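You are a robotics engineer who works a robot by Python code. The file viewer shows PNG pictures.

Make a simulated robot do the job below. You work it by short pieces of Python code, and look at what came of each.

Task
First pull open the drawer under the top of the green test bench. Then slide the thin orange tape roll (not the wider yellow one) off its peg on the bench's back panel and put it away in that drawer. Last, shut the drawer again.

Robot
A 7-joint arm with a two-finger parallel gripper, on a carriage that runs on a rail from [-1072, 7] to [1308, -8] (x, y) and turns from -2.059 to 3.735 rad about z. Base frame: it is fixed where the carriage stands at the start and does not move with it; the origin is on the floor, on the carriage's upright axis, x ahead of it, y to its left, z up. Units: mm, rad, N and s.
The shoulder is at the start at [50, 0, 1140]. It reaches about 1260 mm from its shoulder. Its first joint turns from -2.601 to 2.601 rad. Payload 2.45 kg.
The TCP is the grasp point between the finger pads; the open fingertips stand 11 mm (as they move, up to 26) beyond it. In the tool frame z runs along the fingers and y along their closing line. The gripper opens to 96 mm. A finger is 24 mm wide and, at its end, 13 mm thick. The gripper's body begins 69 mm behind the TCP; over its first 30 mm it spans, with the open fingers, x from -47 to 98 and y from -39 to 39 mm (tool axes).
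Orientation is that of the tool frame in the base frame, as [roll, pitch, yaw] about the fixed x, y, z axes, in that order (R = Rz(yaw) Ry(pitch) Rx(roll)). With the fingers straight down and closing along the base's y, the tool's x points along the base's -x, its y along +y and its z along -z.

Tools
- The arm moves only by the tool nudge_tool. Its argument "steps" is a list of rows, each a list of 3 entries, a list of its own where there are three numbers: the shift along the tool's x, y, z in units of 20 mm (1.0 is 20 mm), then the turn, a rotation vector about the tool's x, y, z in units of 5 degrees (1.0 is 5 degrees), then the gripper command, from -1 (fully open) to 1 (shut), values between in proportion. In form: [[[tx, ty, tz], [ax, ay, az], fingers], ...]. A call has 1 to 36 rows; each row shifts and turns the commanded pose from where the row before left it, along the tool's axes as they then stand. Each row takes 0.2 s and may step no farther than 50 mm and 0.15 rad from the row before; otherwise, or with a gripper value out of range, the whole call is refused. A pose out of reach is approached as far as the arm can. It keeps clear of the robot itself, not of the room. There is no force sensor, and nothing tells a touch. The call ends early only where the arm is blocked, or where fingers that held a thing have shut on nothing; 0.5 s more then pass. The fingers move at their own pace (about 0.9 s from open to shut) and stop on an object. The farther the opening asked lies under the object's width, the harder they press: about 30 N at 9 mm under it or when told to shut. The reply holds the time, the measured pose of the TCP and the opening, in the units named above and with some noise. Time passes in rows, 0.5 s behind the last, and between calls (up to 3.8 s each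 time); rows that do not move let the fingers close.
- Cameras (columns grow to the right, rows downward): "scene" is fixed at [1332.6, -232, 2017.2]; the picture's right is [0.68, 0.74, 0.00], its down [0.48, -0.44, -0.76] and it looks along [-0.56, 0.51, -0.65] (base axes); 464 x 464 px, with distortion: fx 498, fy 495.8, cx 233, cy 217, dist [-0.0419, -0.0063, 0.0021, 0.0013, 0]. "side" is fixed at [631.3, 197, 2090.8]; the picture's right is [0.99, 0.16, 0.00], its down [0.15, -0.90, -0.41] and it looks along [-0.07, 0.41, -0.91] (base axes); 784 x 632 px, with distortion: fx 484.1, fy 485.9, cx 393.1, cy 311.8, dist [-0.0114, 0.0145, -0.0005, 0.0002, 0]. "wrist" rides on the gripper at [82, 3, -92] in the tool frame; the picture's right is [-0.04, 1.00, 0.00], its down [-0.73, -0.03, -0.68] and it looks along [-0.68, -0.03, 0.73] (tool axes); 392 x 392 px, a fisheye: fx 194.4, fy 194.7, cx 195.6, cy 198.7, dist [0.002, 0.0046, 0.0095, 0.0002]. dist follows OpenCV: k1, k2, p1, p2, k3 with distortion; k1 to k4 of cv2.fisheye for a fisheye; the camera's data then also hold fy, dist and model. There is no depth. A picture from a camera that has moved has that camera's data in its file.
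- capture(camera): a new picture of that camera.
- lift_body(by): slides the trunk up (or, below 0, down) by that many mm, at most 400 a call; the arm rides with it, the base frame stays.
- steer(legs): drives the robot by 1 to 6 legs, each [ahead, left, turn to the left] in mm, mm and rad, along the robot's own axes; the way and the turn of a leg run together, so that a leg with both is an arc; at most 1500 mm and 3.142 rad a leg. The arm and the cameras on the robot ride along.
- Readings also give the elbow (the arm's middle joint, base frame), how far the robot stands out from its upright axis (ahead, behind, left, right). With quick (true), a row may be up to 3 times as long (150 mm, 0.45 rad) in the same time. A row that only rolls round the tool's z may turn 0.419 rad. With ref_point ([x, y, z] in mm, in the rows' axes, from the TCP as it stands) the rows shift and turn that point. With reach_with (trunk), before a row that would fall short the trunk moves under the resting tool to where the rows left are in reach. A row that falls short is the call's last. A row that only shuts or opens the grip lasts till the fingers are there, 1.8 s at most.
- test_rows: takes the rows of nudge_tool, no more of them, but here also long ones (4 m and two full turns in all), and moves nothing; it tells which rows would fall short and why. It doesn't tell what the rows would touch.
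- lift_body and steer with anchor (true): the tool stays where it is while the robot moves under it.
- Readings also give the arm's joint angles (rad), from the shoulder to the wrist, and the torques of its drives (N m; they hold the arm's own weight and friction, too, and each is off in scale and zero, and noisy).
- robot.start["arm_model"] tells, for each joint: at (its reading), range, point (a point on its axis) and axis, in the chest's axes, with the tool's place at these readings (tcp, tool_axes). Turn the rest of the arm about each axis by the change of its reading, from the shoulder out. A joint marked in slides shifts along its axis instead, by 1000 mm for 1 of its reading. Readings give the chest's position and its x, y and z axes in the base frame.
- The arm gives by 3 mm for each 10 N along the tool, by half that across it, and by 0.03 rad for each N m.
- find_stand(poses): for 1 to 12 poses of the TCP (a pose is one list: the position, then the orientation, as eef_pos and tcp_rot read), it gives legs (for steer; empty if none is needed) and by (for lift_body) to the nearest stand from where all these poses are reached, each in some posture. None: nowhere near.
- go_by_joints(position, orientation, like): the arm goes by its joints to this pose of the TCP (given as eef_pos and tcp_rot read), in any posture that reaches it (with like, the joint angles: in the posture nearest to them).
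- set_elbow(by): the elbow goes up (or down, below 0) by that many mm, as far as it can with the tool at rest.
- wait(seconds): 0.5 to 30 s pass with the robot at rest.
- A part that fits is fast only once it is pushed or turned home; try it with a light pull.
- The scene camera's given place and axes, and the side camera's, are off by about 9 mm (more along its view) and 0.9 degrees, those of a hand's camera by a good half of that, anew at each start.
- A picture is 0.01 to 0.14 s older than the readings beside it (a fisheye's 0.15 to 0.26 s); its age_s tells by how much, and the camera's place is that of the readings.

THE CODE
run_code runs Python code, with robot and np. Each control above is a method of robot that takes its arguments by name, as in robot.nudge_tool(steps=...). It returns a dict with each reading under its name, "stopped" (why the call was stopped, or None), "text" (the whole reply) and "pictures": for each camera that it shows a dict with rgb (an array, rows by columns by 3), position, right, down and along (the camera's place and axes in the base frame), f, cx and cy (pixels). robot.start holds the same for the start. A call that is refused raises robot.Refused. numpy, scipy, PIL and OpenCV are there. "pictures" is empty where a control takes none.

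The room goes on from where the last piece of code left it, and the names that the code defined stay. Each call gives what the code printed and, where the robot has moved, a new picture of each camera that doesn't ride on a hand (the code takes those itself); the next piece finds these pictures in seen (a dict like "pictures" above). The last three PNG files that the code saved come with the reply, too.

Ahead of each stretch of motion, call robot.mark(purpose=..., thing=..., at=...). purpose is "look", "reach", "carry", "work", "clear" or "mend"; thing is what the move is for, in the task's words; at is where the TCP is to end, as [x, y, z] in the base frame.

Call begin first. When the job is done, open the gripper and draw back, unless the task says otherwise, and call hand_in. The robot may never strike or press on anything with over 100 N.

Request:
begin()

```text
The code runs in /workdir/runs/start0.
t: 0.0
eef_pos: [618.8, -42.2, 1000.5]
tcp_rot: [-3.141, 0.001, 3.14]
finger_gap: 95.6
joint angles: [0.073, 1.705, 0.058, 0.058, 0.0, -1.705, -0.073]
joint torques: [-0.14, 18.87, 4.82, 3.99, -0.02, 0.0, 0.11]
elbow: [519.1, -36.8, 1206.5]
trunk travel left (down, up): [-645.0, 65.0]
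robot x, y, heading: [-1.9, 2.0, 0.006]
stands out: [1519.0, 1283.0, 333.0, 218.0]
chest position: [-0.1, -0.6, 1139.9]
chest axes: [[1.0, 0.0, 0.0], [0.0, 1.0, 0.0], [0.0, 0.0, 1.0]]
at 0 s; pictures: scene, side
```

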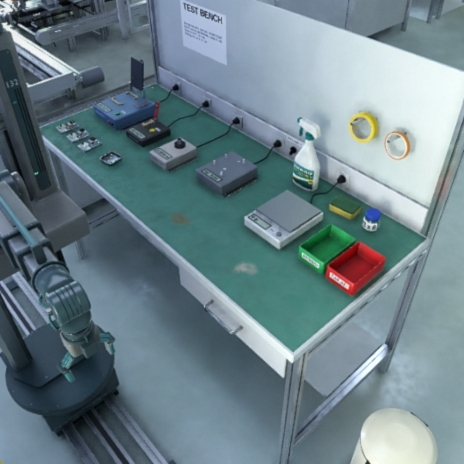

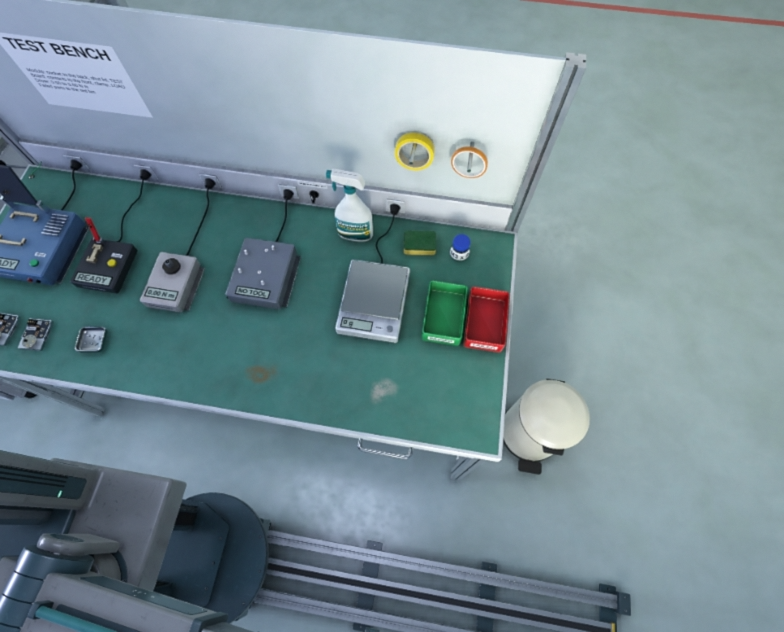

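```python
import json
s=robot.start
for k,v in s.items():
    if k=='pictures':
        for c,p in v.items():
            print(c,{kk:(vv if kk!='rgb' else vv.shape) for kk,vv in p.items()})
    else: print(k,v)
from PIL import Image
import cv2
def save(p,name,box=None,sc=2):
    im=Image.fromarray(np.asarray(p['rgb']).astype(np.uint8))
    if box: im=im.crop(box)
    im=im.resize((im.width*sc,im.height*sc),Image.LANCZOS); im.save(name)
save(s['pictures']['scene'],'a.png',sc=3)
save(s['pictures']['side'],'b.png',sc=2)
w=robot.capture(camera='wrist')
print(w['text'])
save(w['pictures']['wrist'],'c.png',sc=2)
```

```text
stopped None
text t: 0.0
eef_pos: [618.8, -42.2, 1000.5]
tcp_rot: [-3.141, 0.001, 3.14]
finger_gap: 95.6
joint angles: [0.073, 1.705, 0.058, 0.058, 0.0, -1.705, -0.073]
joint torques: [-0.14, 18.87, 4.82, 3.99, -0.02, 0.0, 0.11]
elbow: [519.1, -36.8, 1206.5]
trunk travel left (down, up): [-645.0, 65.0]
robot x, y, heading: [-1.9, 2.0, 0.006]
stands out: [1519.0, 1283.0, 333.0, 218.0]
chest position: [-0.1, -0.6, 1139.9]
chest axes: [[1.0, 0.0, 0.0], [0.0, 1.0, 0.0], [0.0, 0.0, 1.0]]
t 0.0
eef_pos [618.8, -42.2, 1000.5]
tcp_rot [-3.141, 0.001, 3.14]
finger_gap 95.6
joint angles [0.073, 1.705, 0.058, 0.058, 0.0, -1.705, -0.073]
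joint torques [-0.14, 18.87, 4.82, 3.99, -0.02, 0.0, 0.11]
elbow [519.1, -36.8, 1206.5]
trunk travel left (down, up) [-645.0, 65.0]
robot x, y, heading [-1.9, 2.0, 0.006]
stands out [1519.0, 1283.0, 333.0, 218.0]
chest position [-0.1, -0.6, 1139.9]
chest axes [[1.0, 0.0, 0.0], [0.0, 1.0, 0.0], [0.0, 0.0, 1.0]]
scene {'position': array([1332.6, -232. , 2017.2]), 'right': array([0.6751, 0.7377, 0.    ]), 'down': array([ 0.4789, -0.4383, -0.7607]), 'along': array([-0.5611,  0.5135, -0.6491]), 'f': 498.0, 'cx': 233.0, 'cy': 217.0, 'fy': 495.8, 'dist': array([-0.0419, -0.0063,  0.0021,  0.0013,  0.    ]), 'model': 'radial', 'age_s': 0.023, 'rgb': (464, 464, 3)}
wrist {'position': array([ 539.1,  -38.8, 1091.4]), 'right': array([ 4.000e-02,  9.992e-01, -5.000e-04]), 'down': array([ 0.7343, -0.029 ,  0.6781]), 'along': array([ 0.6776, -0.0275, -0.7349]), 'f': 194.4, 'cx': 195.6, 'cy': 198.7, 'fy': 194.7, 'dist': array([0.002 , 0.0046, 0.0095, 0.0002]), 'model': 'fisheye', 'age_s': 0.156, 'rgb': (392, 392, 3)}
side {'position': array([ 631.3,  197. , 2090.8]), 'right': array([0.9871, 0.16  , 0.    ]), 'down': array([ 0.1458, -0.8999, -0.4109]), 'along': array([-0.0657,  0.4056, -0.9117]), 'f': 484.1, 'cx': 393.1, 'cy': 311.8, 'fy': 485.9, 'dist': array([-0.0114,  0.0145, -0.0005,  0.0002,  0.    ]), 'model': 'radial', 'age_s': 0.021, 'rgb': (632, 784, 3)}
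arm_model {'at': [0.07383, 1.70536, 0.05794, 0.05794, 0.0, -1.70536, -0.07383], 'range': [[-2.56563, 2.56563], [0.66323, 2.40855], [0.0, 0.29671], [0.0, 0.29671], [-2.86234, 2.86234], [-2.00713, 2.00713], [-3.00197, 3.00197]], 'point': [[50.0, 0.0, -130.0], [50.0, 0.0, 0.0], [443.3, -29.1, 53.4], [520.3, -34.8, 63.8], [520.3, -34.8, 63.8], [619.1, -42.1, 77.2], [619.1, -42.1, 12.2]], 'axis': [[0.0, 0.0, -1.0], [-0.0738, -0.9973, 0.0], [0.9883, -0.0731, 0.1341], [0.9883, -0.0731, 0.1341], [0.9883, -0.0731, 0.1341], [-0.0738, -0.9973, 0.0], [-0.0001, 0.0, -1.0]], 'slides': [False, False, True, True, False, False, False], 'tcp': [619.1, -42.1, -139.4], 'tool_axes': [[-1.0, 0.0, 0.0001], [0.0, 1.0, 0.0], [-0.0001, 0.0, -1.0]]}
taken
at 0 s; pictures: a.png, b.png, c.png
```

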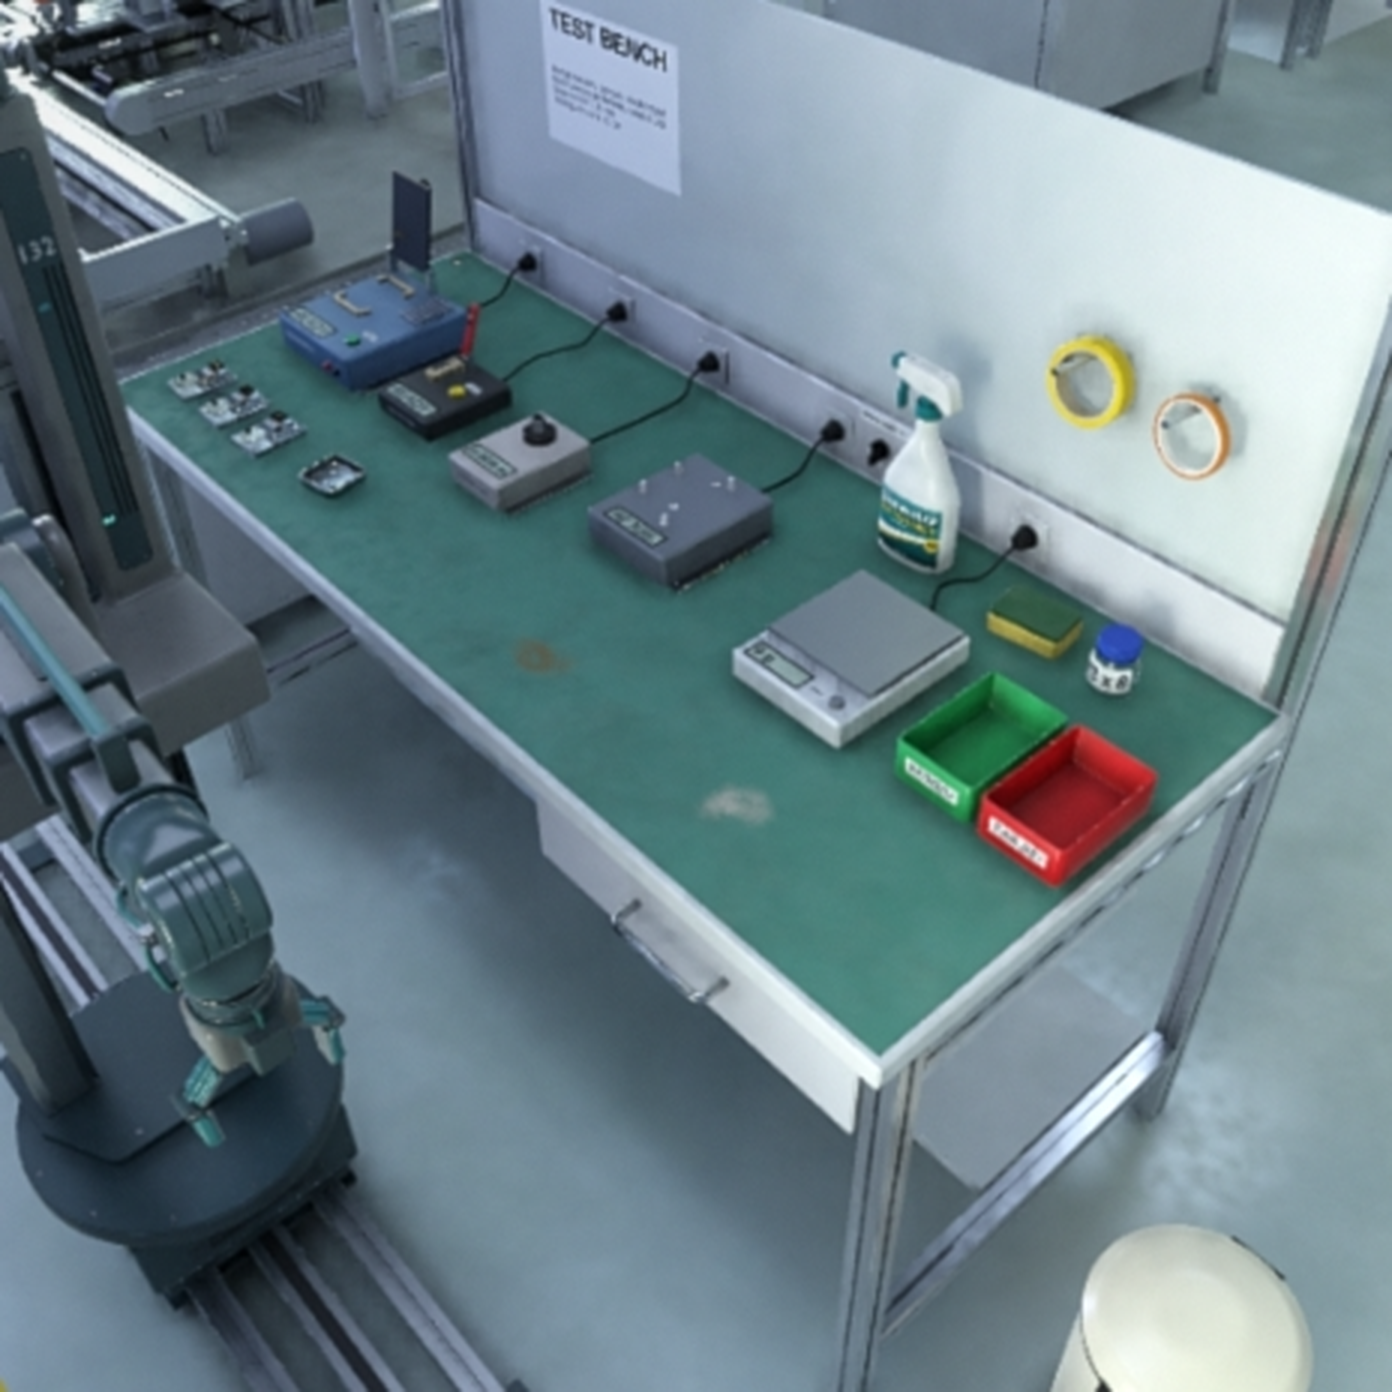

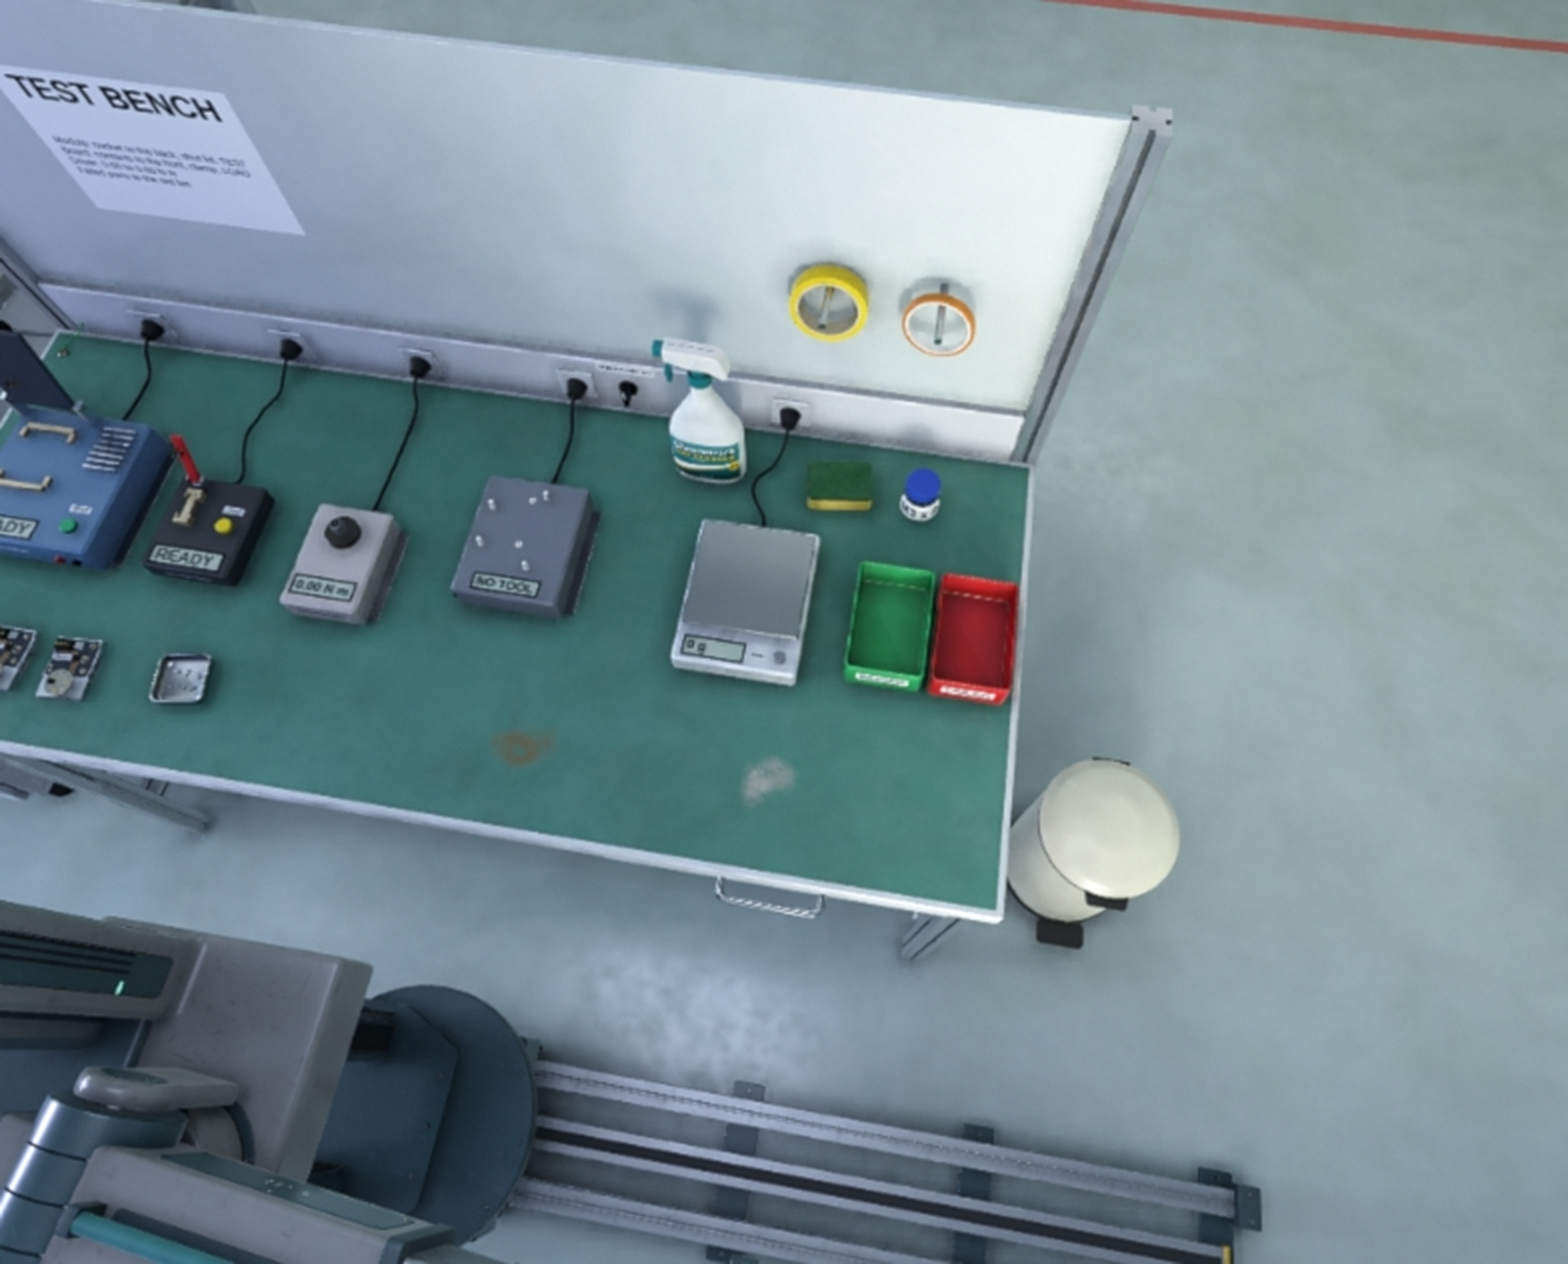

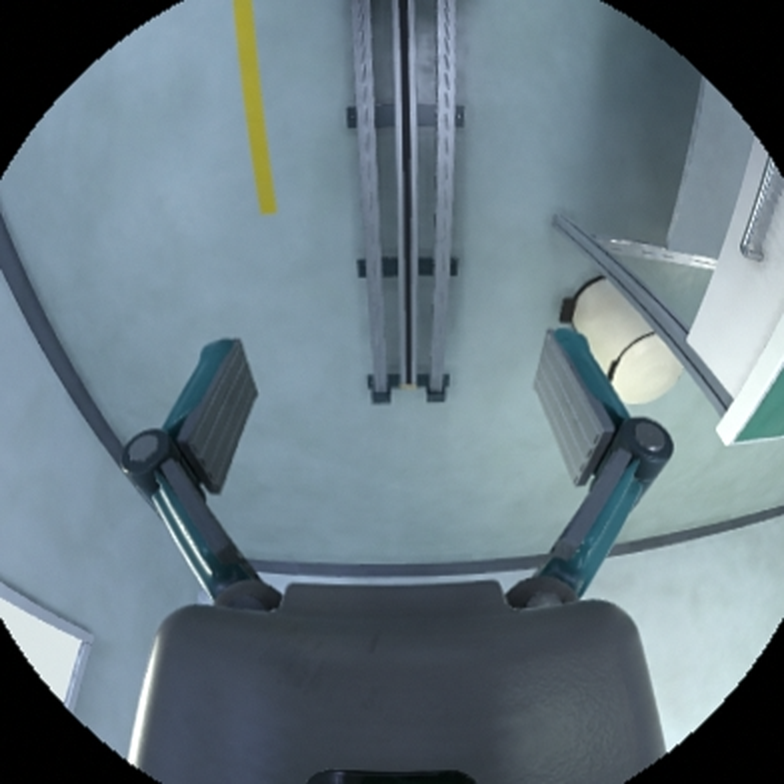

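```python
from scipy.spatial.transform import Rotation as Rot
from PIL import ImageDraw
def Kof(p): return np.array([[p['f'],0,p['cx']],[0,p.get('fy',p['f']),p['cy']],[0,0,1.]])
def Rof(p):
    R=np.array([p['right'],p['down'],p['along']],float).T
    u,_,vt=np.linalg.svd(R); return u@vt
def ray(p,uv):
    pt=np.array([[uv]],float)
    if p['model']=='fisheye': n=cv2.fisheye.undistortPoints(pt,Kof(p),np.array(p['dist'],float))[0,0]
    else: n=cv2.undistortPoints(pt,Kof(p),np.array(p['dist'],float))[0,0]
    d=Rof(p)@np.array([n[0],n[1],1.]); return np.array(p['position'],float),d/np.linalg.norm(d)
def proj(p,X):
    X=np.atleast_2d(np.array(X,float)); c=(X-p['position'])@Rof(p)
    if p['model']=='fisheye':
        r=np.hypot(c[:,0],c[:,1]); th=np.arctan2(r,c[:,2]); k=p['dist']
        td=th*(1+k[0]*th**2+k[1]*th**4+k[2]*th**6+k[3]*th**8)
        return np.c_[p['f']*td*c[:,0]/np.maximum(r,1e-9)+p['cx'],p['fy']*td*c[:,1]/np.maximum(r,1e-9)+p['cy']]
    return cv2.projectPoints(c,np.zeros(3),np.zeros(3),Kof(p),np.array(p['dist'],float))[0][:,0]
def tri(*obs):
    A=np.zeros((3,3));b=np.zeros(3);rs=[]
    for p,uv in obs:
        o,d=ray(p,uv);M=np.eye(3)-np.outer(d,d);A+=M;b+=M@o;rs.append((o,M))
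    X=np.linalg.solve(A,b); return X.round(1),[round(float(np.linalg.norm(M@(X-o))),1) for o,M in rs]
def onplane(p,uv,ax,val):
    o,d=ray(p,uv); return (o+d*(val-o[ax])/d[ax]).round(1)
def zoom(p,name,box,sc=10,step=10,pts=None):
    im=Image.fromarray(np.asarray(p['rgb']).astype(np.uint8)).crop(box)
    im=im.resize((im.width*sc,im.height*sc),Image.BICUBIC); d=ImageDraw.Draw(im)
    for u in range((box[0]//step+1)*step,box[2],step):
        x=(u-box[0]+.5)*sc; d.line([x,0,x,8],fill='red'); d.text((x+2,8),str(u),fill='red')
        for v in range((box[1]//step+1)*step,box[3],step):
            y=(v-box[1]+.5)*sc; d.ellipse([x-1,y-1,x+1,y+1],fill='red')
    for v in range((box[1]//step+1)*step,box[3],step):
        y=(v-box[1]+.5)*sc; d.line([0,y,8,y],fill='red'); d.text((10,y-5),str(v),fill='red')
    if pts is not None:
        for u,v in pts:
            x=(u-box[0]+.5)*sc;y=(v-box[1]+.5)*sc; d.ellipse([x-2,y-2,x+2,y+2],fill='magenta')
    im.save(name)
S0=s['pictures']['scene'];D0=s['pictures']['side'];W0=w['pictures']['wrist']
def avgcap(cam,n=6):
    ps=[robot.capture(camera=cam)['pictures'][cam] for i in range(n)]
    p=dict(ps[-1]); p['rgb']=np.mean([q['rgb'] for q in ps],0)
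    for k in ['position','right','down','along']: p[k]=np.mean([q[k] for q in ps],0)
    return p
S0=avgcap('scene');D0=avgcap('side')
zoom(S0,'a.png',(170,255,310,395),8)
zoom(D0,'b.png',(340,410,520,490),8)
zoom(S0,'c.png',(335,95,425,175),12)
```

```text
at 0 s; pictures: a.png, b.png, c.png
```

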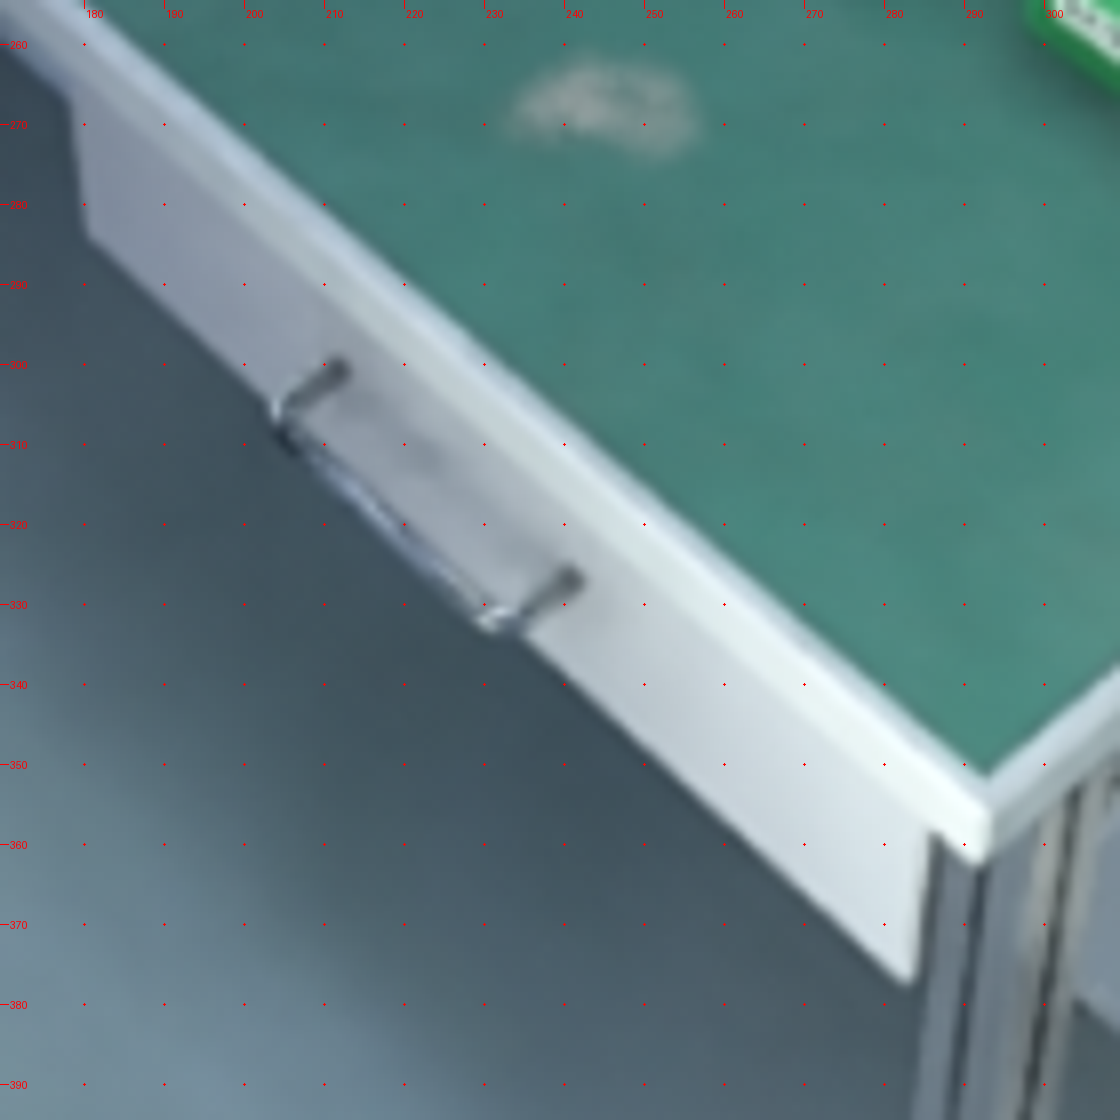

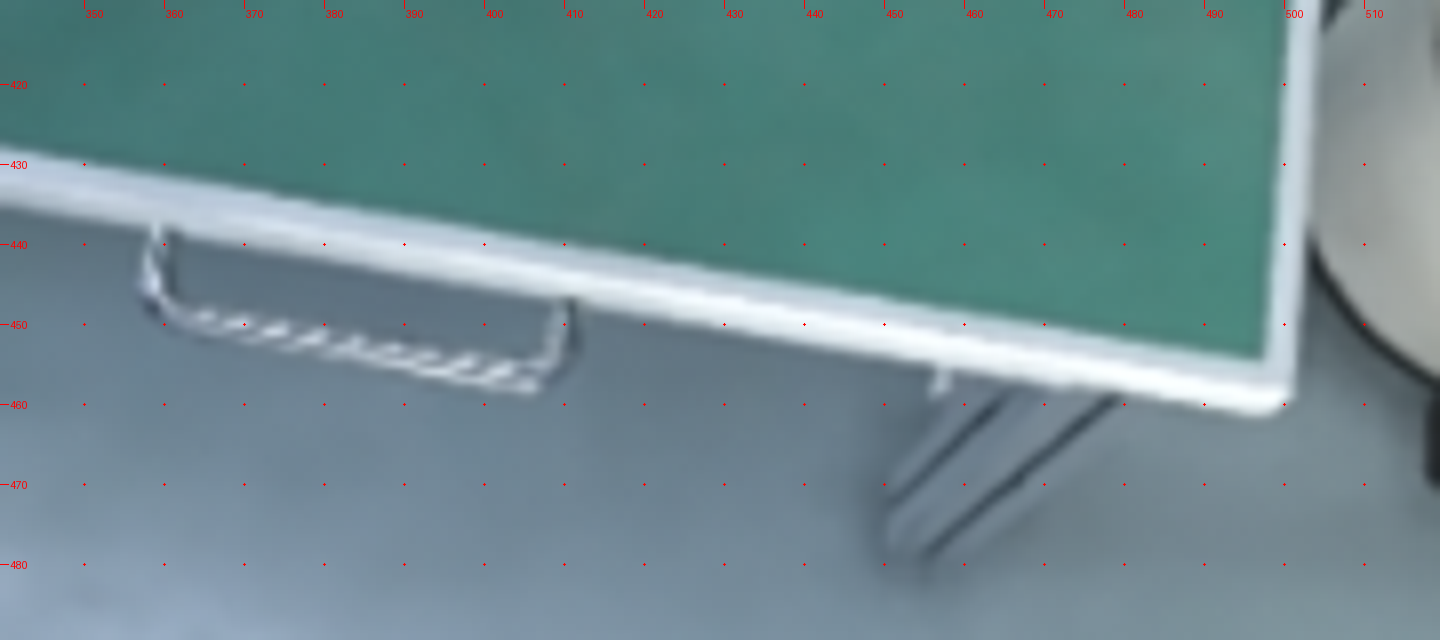

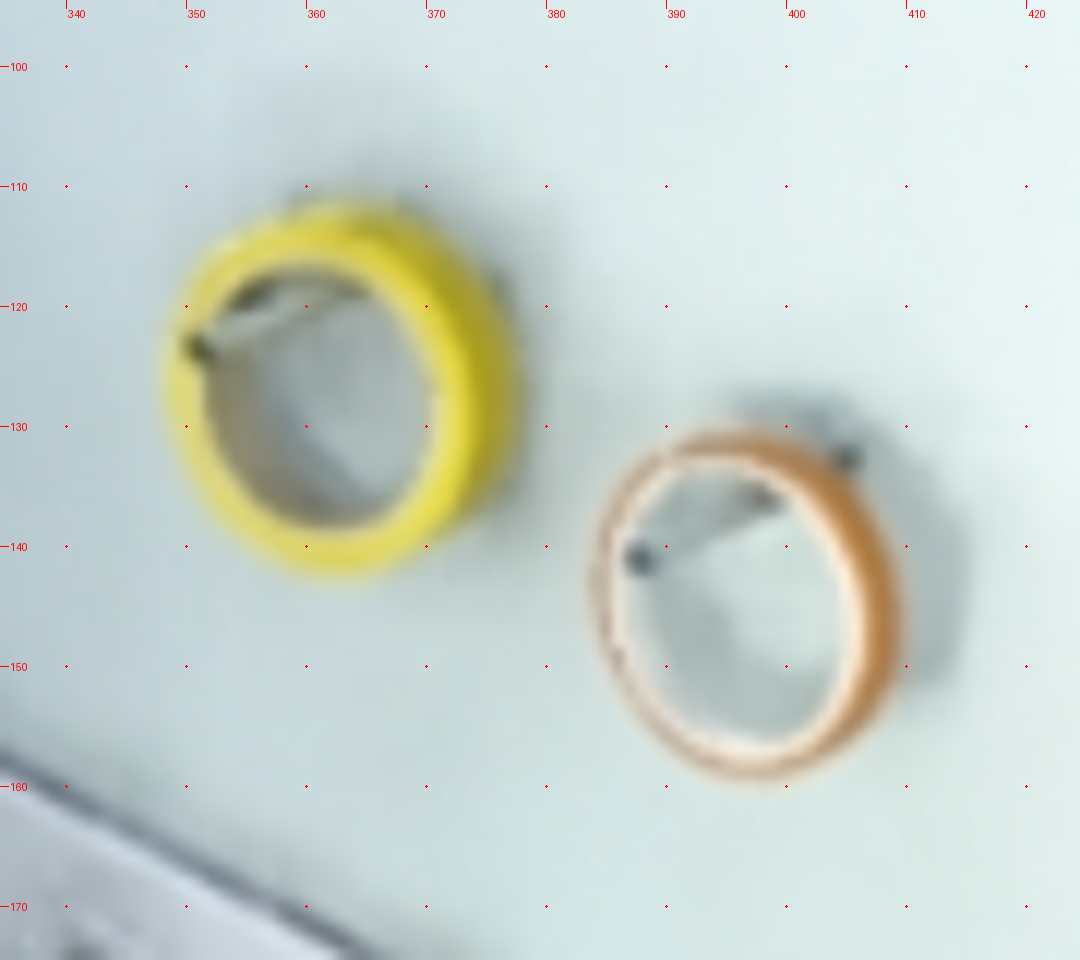

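```python
zoom(D0,'a.png',(385,115,505,195),12)
zoom(D0,'b.png',(400,190,540,360),8)
zoom(S0,'c.png',(290,180,450,310),8)
print(robot.capture(camera='side')['text'])
```

```text
taken
at 0 s; pictures: a.png, b.png, c.png
```

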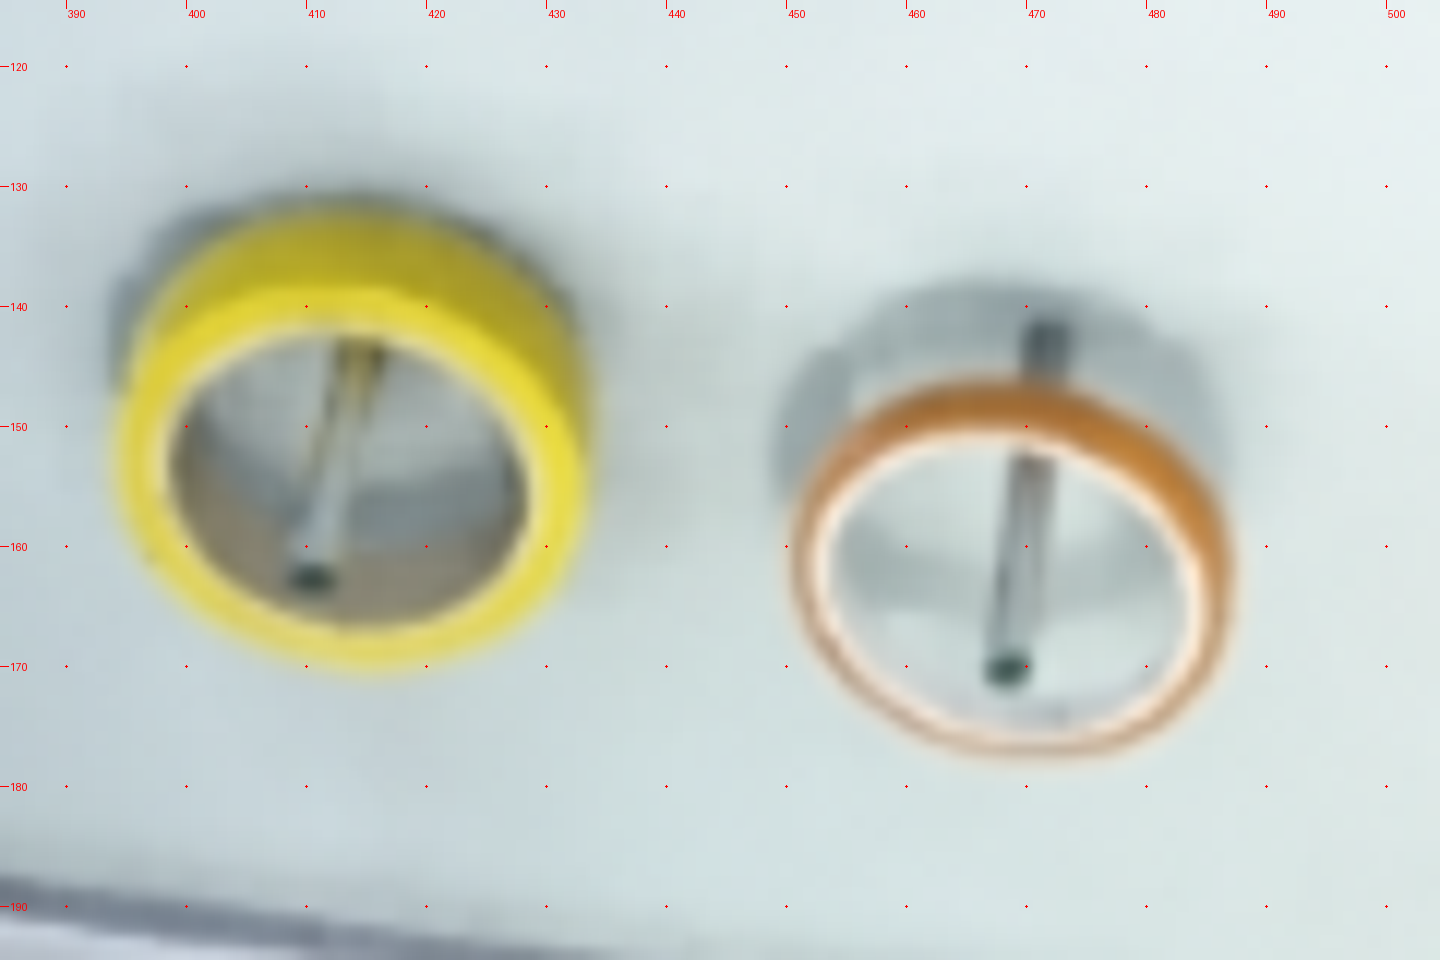

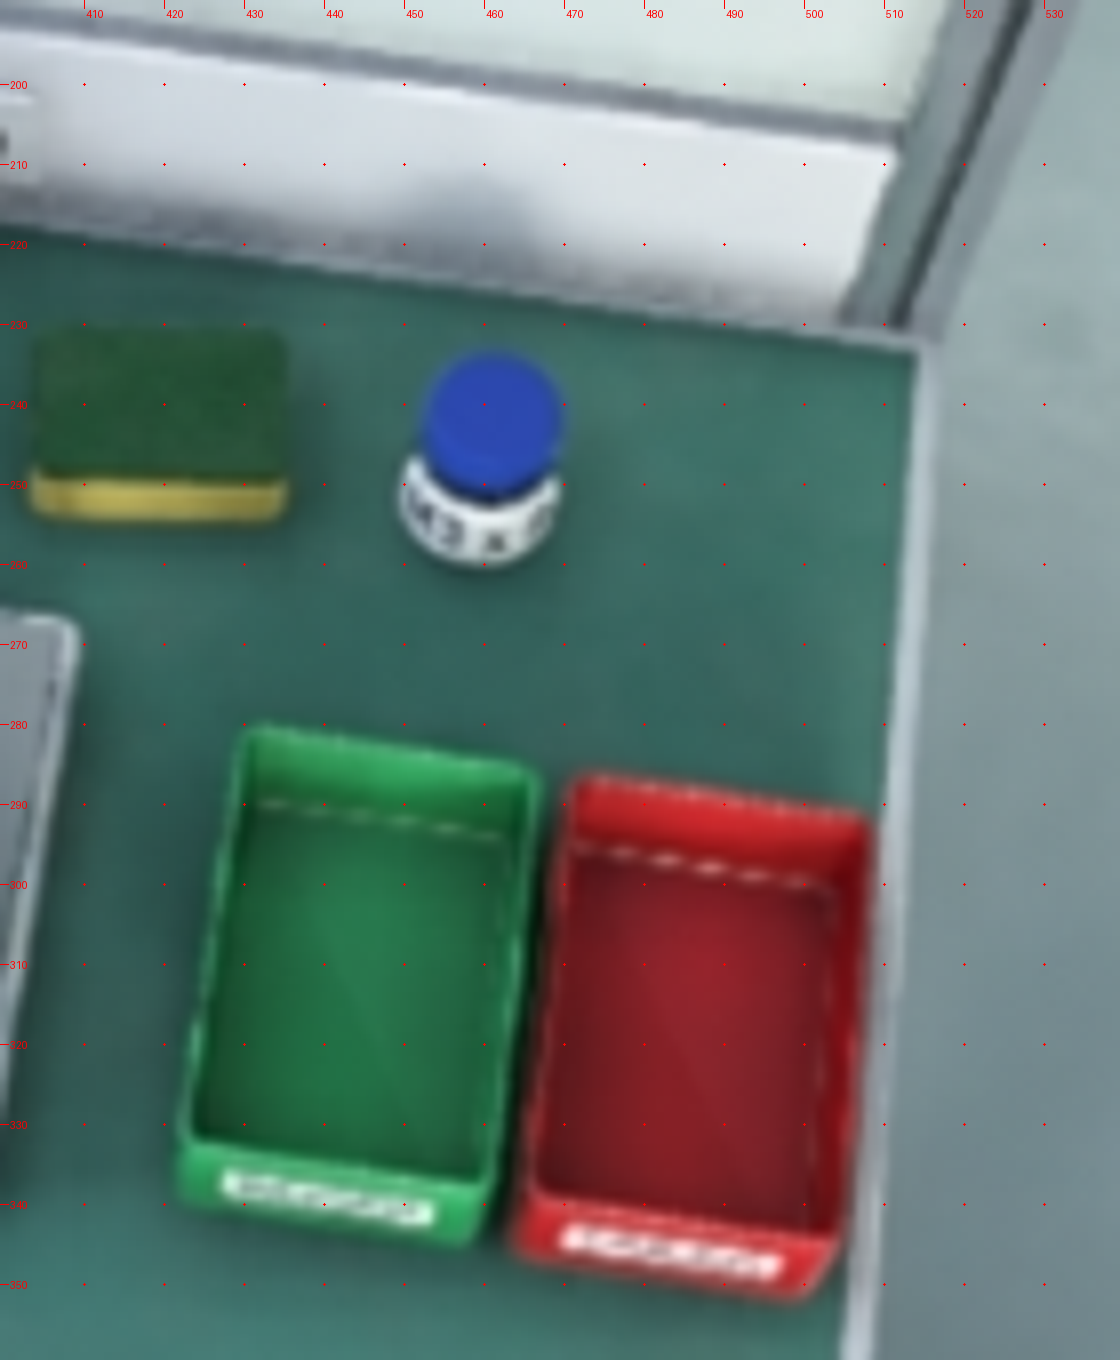

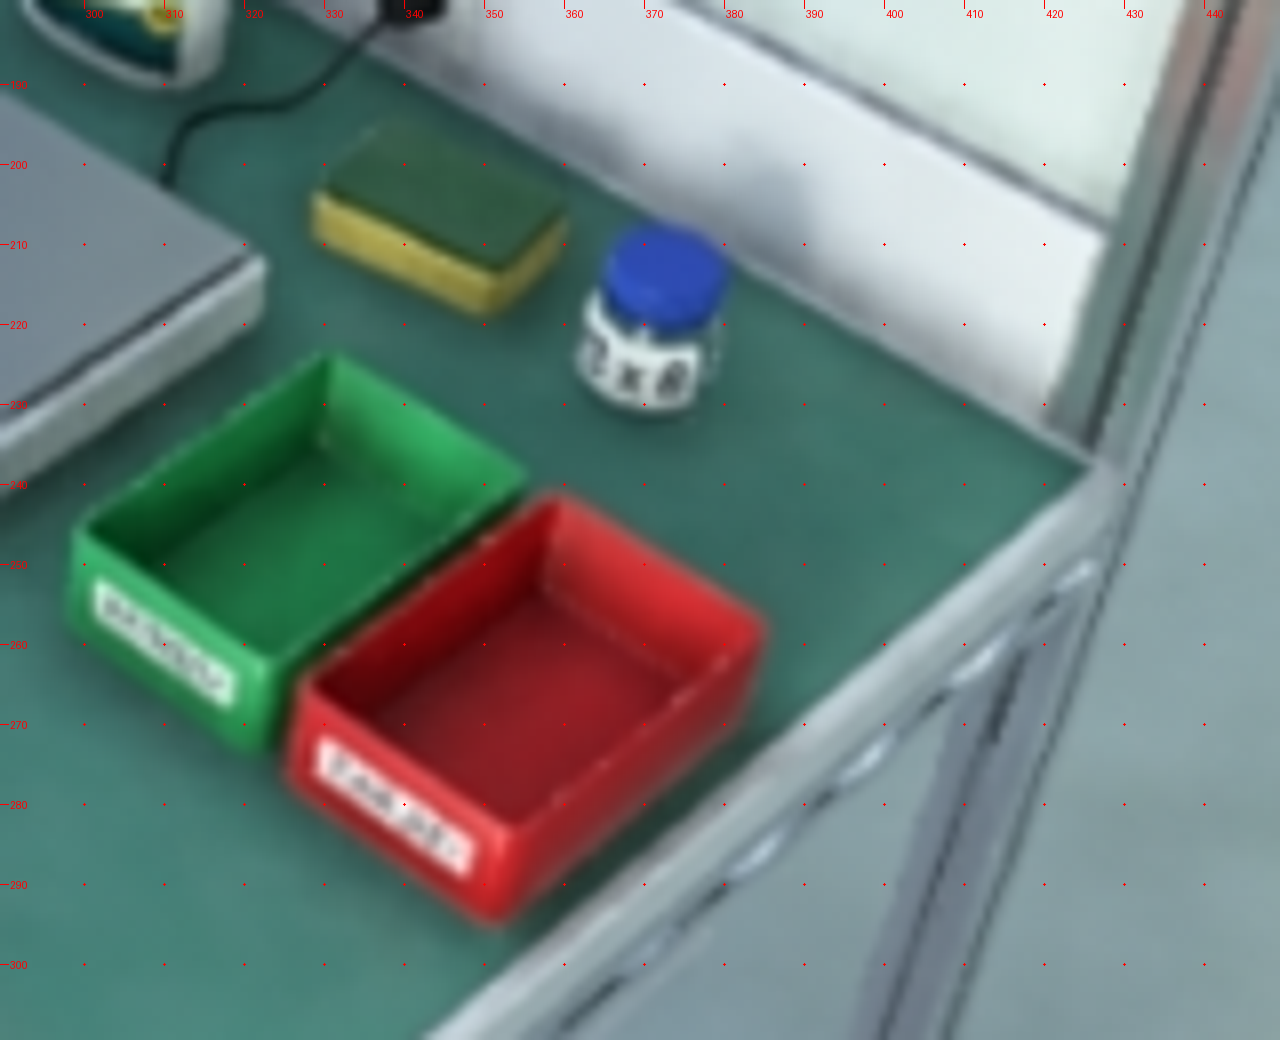

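```python
pairs={
'matFR':((292.7,351.8),(497.5,454.7)),
'matBR':((425,238),(514.3,234)),
'pegO_tip':((387.8,141),(468.4,170.2)),
'pegO_base':((405.3,132.7),(471.8,142)),
'pegY_tip':((351,123.5),(410.4,162.6)),
'hL':((203.3,307.3),(358,448.3)),
'hR':((232.2,333.6),(408.6,457.7)),
'cap':((372.7,212.5),(461.3,241)),
'redFR':((353,283),(504,344)),
'redBL':((358.7,241.2),(470.8,286)),
'grnFL':((299,245.5),(422.6,332.3)),
'grnBL':((331,223.3),(429.8,280)),
'stain':((245.5,268),(384,390)),
'rust':((179.5,218.5),(259.5,373.5)),
'ringO':((395.7,145.7),(468.6,163.4)),
'matBL':((156,84),(28.5,166)),
'ybtn':((152,130.3),(111,262.5)),
'gbtn':((117,113.3),(33.5,262)),
}
for k,(a,b) in pairs.items(): print(k,*tri((S0,a),(D0,b)))
W0=avgcap('wrist')
zoom(W0,'a.png',(270,40,392,240),6)
zoom(S0,'b.png',(20,270,140,400),8,pts=proj(S0,[[618.8,-42.2,1000.5],[618.8,-42.2+48,1000.5-11],[618.8,-42.2-48,1000.5-11]]))
```

```text
matFR [860.5 409.7 868.1] [6.5, 6.5]
matBR [ 864.4 1051.7  883.4] [12.1, 12.1]
pegO_tip [ 688.1  982.  1209.6] [12.0, 12.0]
pegO_base [ 689.  1079.5 1199.3] [13.1, 13.1]
pegY_tip [ 552.6  976.8 1215.3] [11.5, 11.5]
hL [509.6 384.3 760.8] [5.8, 5.8]
hR [647.4 382.7 760.9] [6.7, 6.7]
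cap [707.1 955.9 952.6] [11.3, 11.3]
redFR [846.  676.4 930.9] [7.4, 7.4]
redBL [747.9 831.9 929.5] [10.1, 10.1]
grnFL [636.6 673.9 935.8] [8.5, 8.5]
grnBL [636.2 829.7 934.7] [10.3, 10.3]
stain [559.6 520.2 885. ] [6.2, 6.2]
rust [236.9 509.9 891.9] [6.8, 6.8]
ringO [ 688.8 1038.4 1169.1] [12.0, 12.0]
matBL [-616.2 1021.2  933.4] [11.3, 11.3]
ybtn [-219.3  726.4  960.4] [6.0, 6.0]
gbtn [-407.1  682.6  981.4] [3.2, 3.2]
at 0 s; pictures: a.png, b.png
```

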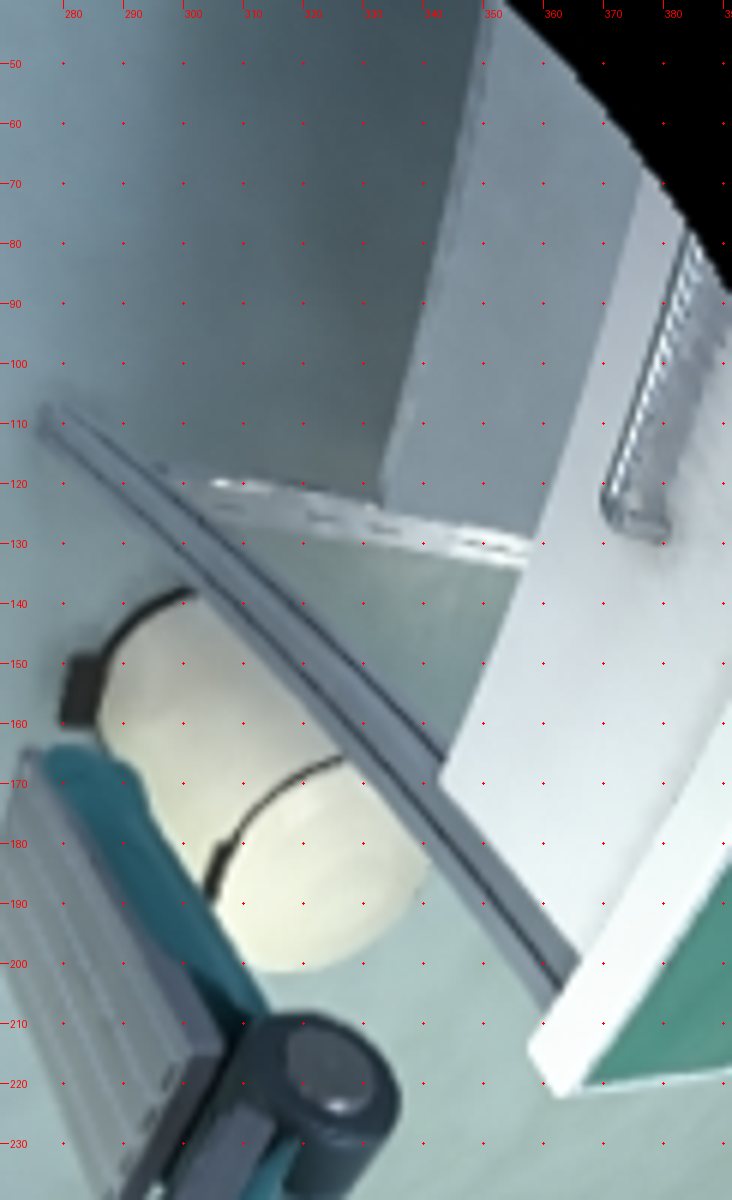

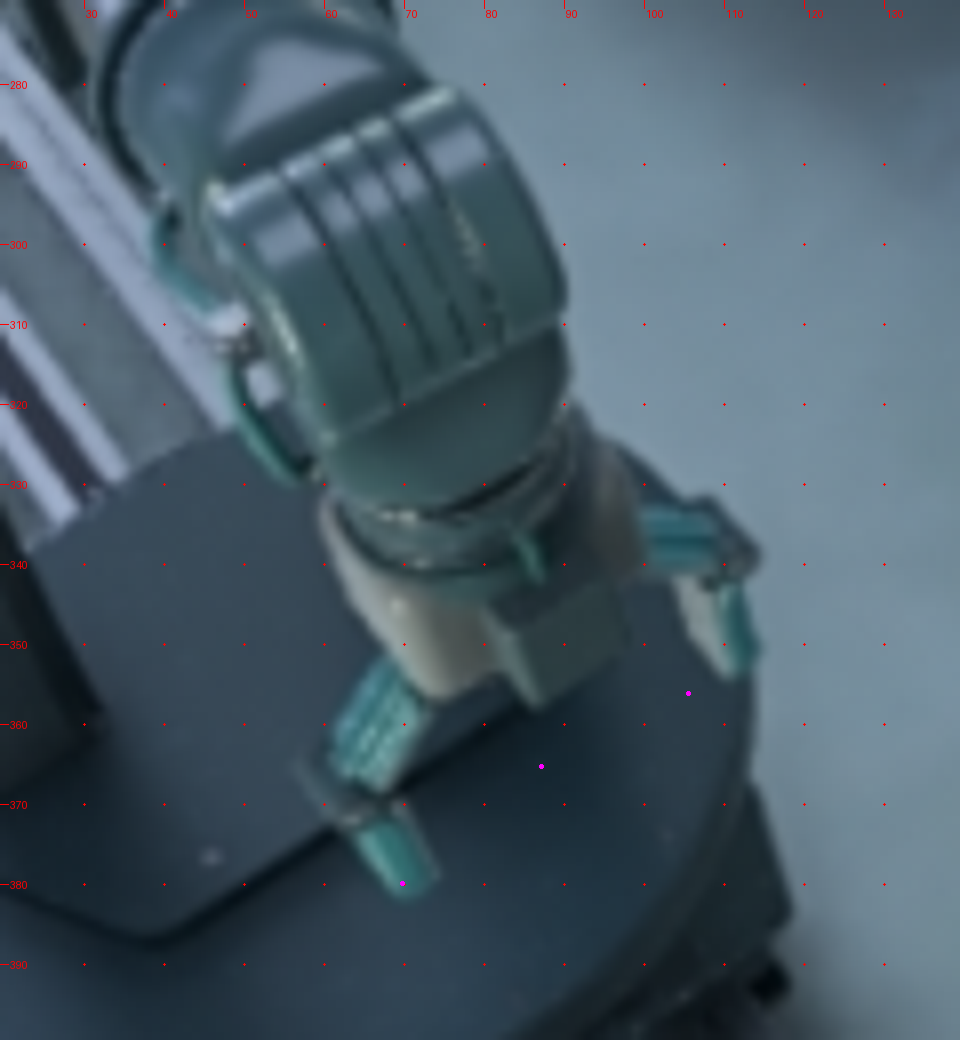

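```python
from scipy.optimize import least_squares
def Rtool(r): return Rot.from_euler('xyz',r['tcp_rot']).as_matrix()
CAL={'scene':np.zeros(6),'side':np.zeros(6),'wrist':np.zeros(6)}
def camname(p): return {464:'scene',632:'side',392:'wrist'}[p['rgb'].shape[0]]
def cor(p,c=None):
    c=CAL[camname(p)] if c is None else c
    R0=Rof(p); R=R0@Rot.from_rotvec(c[3:]).as_matrix()
    q=dict(p); q['position']=np.array(p['position'])+R0@c[:3]; q['right'],q['down'],q['along']=R.T; return q
OBS=[]  # name, picture, uv, sigma
for k,(a,b) in pairs.items():
    sg={'stain':1.5,'rust':1.5,'matBL':1.5,'ybtn':.8,'gbtn':.8,'hL':1,'hR':1}.get(k,.5)
    OBS+= [(k,S0,a,sg),(k,D0,b,sg)]
OBS+=[('matFR',W0,(366.5,220.3),.6),('drBR',W0,(342.7,169.3),.6),('drBR',S0,(283.3,377.8),.5),('drBR',D0,(456.8,459),1.),
      ('hR',W0,(369.8,126),1.),('hRb',W0,(378.8,127.5),1.),('hRb',S0,(240.7,327),.7),
      ('f1',S0,(71,380),1.2),('f2',S0,(111.3,353.3),1.2)]
KNOWN={'f1':([618.8,-42.2-54,989.5],2),'f2':([618.8,-42.2+54,989.5],2)}
def cons(P):
    r=[]
    for k in ['matBR','matBL','stain','rust']: r.append((P[k][2]-P['matFR'][2])/.7)
    for k in ['redBL','grnFL','grnBL']: r.append((P[k][2]-P['redFR'][2])/1.5)
    r.append((P['hL'][2]-P['hR'][2])/.5); r.append((P['hRb'][2]-P['hR'][2])/1)
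    a=P['matBR']-P['matFR'];b=P['matBR']-P['matBL']; r.append(a@b/np.linalg.norm(b)/1.5)
    return r
def bundle(extra=None,verbose=True):
    names=sorted({o[0] for o in OBS}); X0=[]
    for n in names:
        ob=[(cor(o[1]),o[2]) for o in OBS if o[0]==n]
        X0.append(KNOWN[n][0] if n in KNOWN else tri(*ob)[0])
    cams=['scene','side','wrist']
    pics={id(o[1]):o[1] for o in OBS}
    def f(x,det=False):
        C={c:x[6*i:6*i+6]*np.array([1,1,1,.001,.001,.001]) for i,c in enumerate(cams)}
        P={n:x[18+3*i:21+3*i] for i,n in enumerate(names)}
        cp={i:cor(p,C[camname(p)]) for i,p in pics.items()}
        r=[];e=[]
        for n,p,uv,sg in OBS:
            d=proj(cp[id(p)],P[n])[0]-uv; r+=list(d/sg); e.append((n,camname(p),d.round(1)))
        for c in cams:
            k=.55 if c=='wrist' else 1
            r+=list(C[c]/(k*np.array([5,5,8,.009,.009,.009])))
        for n,(X,sg) in KNOWN.items():
            if n in P: r+=list((P[n]-X)/sg)
        r+=cons(P)
        if extra: r+=extra(P)
        return (C,P,e) if det else np.array(r)
    x0=np.r_[np.concatenate([CAL[c]*np.array([1,1,1,1000,1000,1000]) for c in cams]),np.ravel(X0)]
    res=least_squares(f,x0,loss='soft_l1',f_scale=2)
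    C,P,e=f(res.x,True); CAL.update(C)
    sd=np.sqrt(np.diag(np.linalg.pinv(res.jac.T@res.jac)))
    if verbose:
        print('cost',res.cost)
        for c in cams: print(c,C[c][:3].round(1),np.degrees(C[c][3:]).round(2))
        for i,n in enumerate(names): print(n,P[n].round(1),sd[18+3*i:21+3*i].round(1))
        print([x for x in e if np.abs(x[2]).max()>1.0])
    return P
P=bundle()
```

```text
cost 38.41517350774973
scene [-0.4 -2.4  9.1] [-0.6  -0.25  0.5 ]
side [-1.2 -0.7 -5.7] [0.19 0.03 0.25]
wrist [-0.2  0.  -3.2] [ 0.04  0.04 -0.01]
cap [703.4 969.3 924.3] [5.4 8.4 6.4]
drBR [823.7 421.7 662.3] [3.6 5.1 6.8]
f1 [619.2 -96.3 989.2] [1.9 1.8 1.9]
f2 [619.5  11.7 989. ] [1.9 1.8 2. ]
gbtn [-474.8  716.2  921.4] [16.5 11.7 13.3]
grnBL [630.9 840.4 907.5] [4.8 7.3 5.4]
grnFL [630.8 682.2 908.1] [4.2 6.1 5.3]
hL [501.2 385.7 735.7] [4.2 5.4 6.3]
hR [641.9 383.1 735.7] [3.5 5.1 6.3]
hRb [640.9 419.4 735.8] [3.7 5.5 6.3]
matBL [-719.5 1083.4  851.5] [14.1 13.8  5. ]
matBR [ 864.2 1067.5  851.6] [6.1 9.1 5. ]
matFR [858.2 408.4 851.5] [3.4 4.3 5. ]
pegO_base [ 685.6 1096.6 1174.6] [5.9 9.  5.8]
pegO_tip [ 684.7  996.6 1186.2] [5.5 8.  5.5]
pegY_tip [ 545.1  996.1 1188.3] [5.5 8.4 5.7]
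redBL [745.4 839.  907.1] [4.9 7.1 5.4]
redFR [844.6 681.6 907.7] [4.4 5.9 5.2]
ringO [ 685.5 1054.4 1144.4] [5.7 8.6 5.7]
rust [215.4 521.  851.5] [6.  6.9 5. ]
stain [550.4 527.7 851.5] [4.9 6.1 5. ]
ybtn [-272.2  757.4  904.2] [12.8 11.  12. ]
[('matBL', 'scene', array([-1.8,  0.1])), ('drBR', 'side', array([15.9, -1.1]))]
at 0 s; pictures: none, as the robot has not moved
```

```python
OBS=[o for o in OBS if not(o[0]=='drBR' and o[1] is D0)]
P=bundle()
S=cor(S0);D=cor(D0)
yf=P['hRb'][1]
print('drawer BL',onplane(S,(180.3,284.3),1,yf),'BR',onplane(S,(283.3,377.8),1,yf),'hLb',onplane(S,(211.7,300.8),1,yf))
y=P['ringO'][1]
for uv in [(450.2,161),(486.5,165.5),(470,178),(467,149),(453.6,161),(483.4,165.5)]: print(uv,onplane(D,uv,1,y))
import inspect
print([m for m in dir(robot) if not m.startswith('_')])
```

```text
cost 8.724274234493688
scene [-0.6 -2.1 10. ] [-0.59 -0.27  0.46]
side [-0.9 -1.1 -6.2] [ 0.15 -0.02  0.29]
wrist [-0.1  0.1 -3.2] [0.   0.06 0.01]
cap [702.6 968.2 924.7] [5.4 8.5 6.4]
drBR [824.5 422.1 663.3] [3.6 5.1 6.8]
f1 [619.2 -96.4 989.2] [1.9 1.8 1.9]
f2 [619.5  11.6 989. ] [1.9 1.8 2. ]
gbtn [-480.   717.6  918.2] [16.6 11.9 13.4]
grnBL [630.  839.6 907.6] [4.8 7.4 5.4]
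grnFL [629.9 681.5 908.2] [4.2 6.2 5.3]
hL [500.4 384.9 736.6] [4.2 5.4 6.3]
hR [641.5 382.3 736.7] [3.5 5.1 6.3]
hRb [640.9 418.7 736.7] [3.7 5.5 6.3]
matBL [-720.6 1082.2  852.2] [14.2 13.9  5. ]
matBR [ 863.3 1066.1  852.2] [6.1 9.2 5. ]
matFR [857.4 407.7 852.1] [3.4 4.3 5. ]
pegO_base [ 685.  1095.  1175.3] [5.9 9.1 5.8]
pegO_tip [ 684.1  995.4 1186.7] [5.5 8.1 5.5]
pegY_tip [ 544.5  995.  1188.6] [5.5 8.5 5.7]
redBL [744.5 838.2 907.3] [4.9 7.2 5.4]
redFR [843.7 680.8 907.9] [4.4 6.  5.3]
ringO [ 684.8 1053.  1145. ] [5.7 8.7 5.7]
rust [214.6 520.3 852.1] [6. 7. 5.]
stain [549.7 526.8 852.1] [4.9 6.2 5. ]
ybtn [-275.8  758.4  901.9] [12.9 11.2 12. ]
[('matBL', 'scene', array([-1.8, -0.1]))]
drawer BL [328.8 418.7 677. ] BR [827.1 418.7 669.5] hLb [502.8 418.7 741.2]
(450.2, 161) [ 638.4 1053.  1145.7]
(486.5, 165.5) [ 729.7 1053.  1145.3]
(470, 178) [ 695.9 1053.  1092.2]
(467, 149) [ 674.2 1053.  1193.4]
(453.6, 161) [ 646.8 1053.  1147.1]
(483.4, 165.5) [ 722.1 1053.  1144. ]
['Refused', 'start']
at 0 s; pictures: none, as the robot has not moved
```

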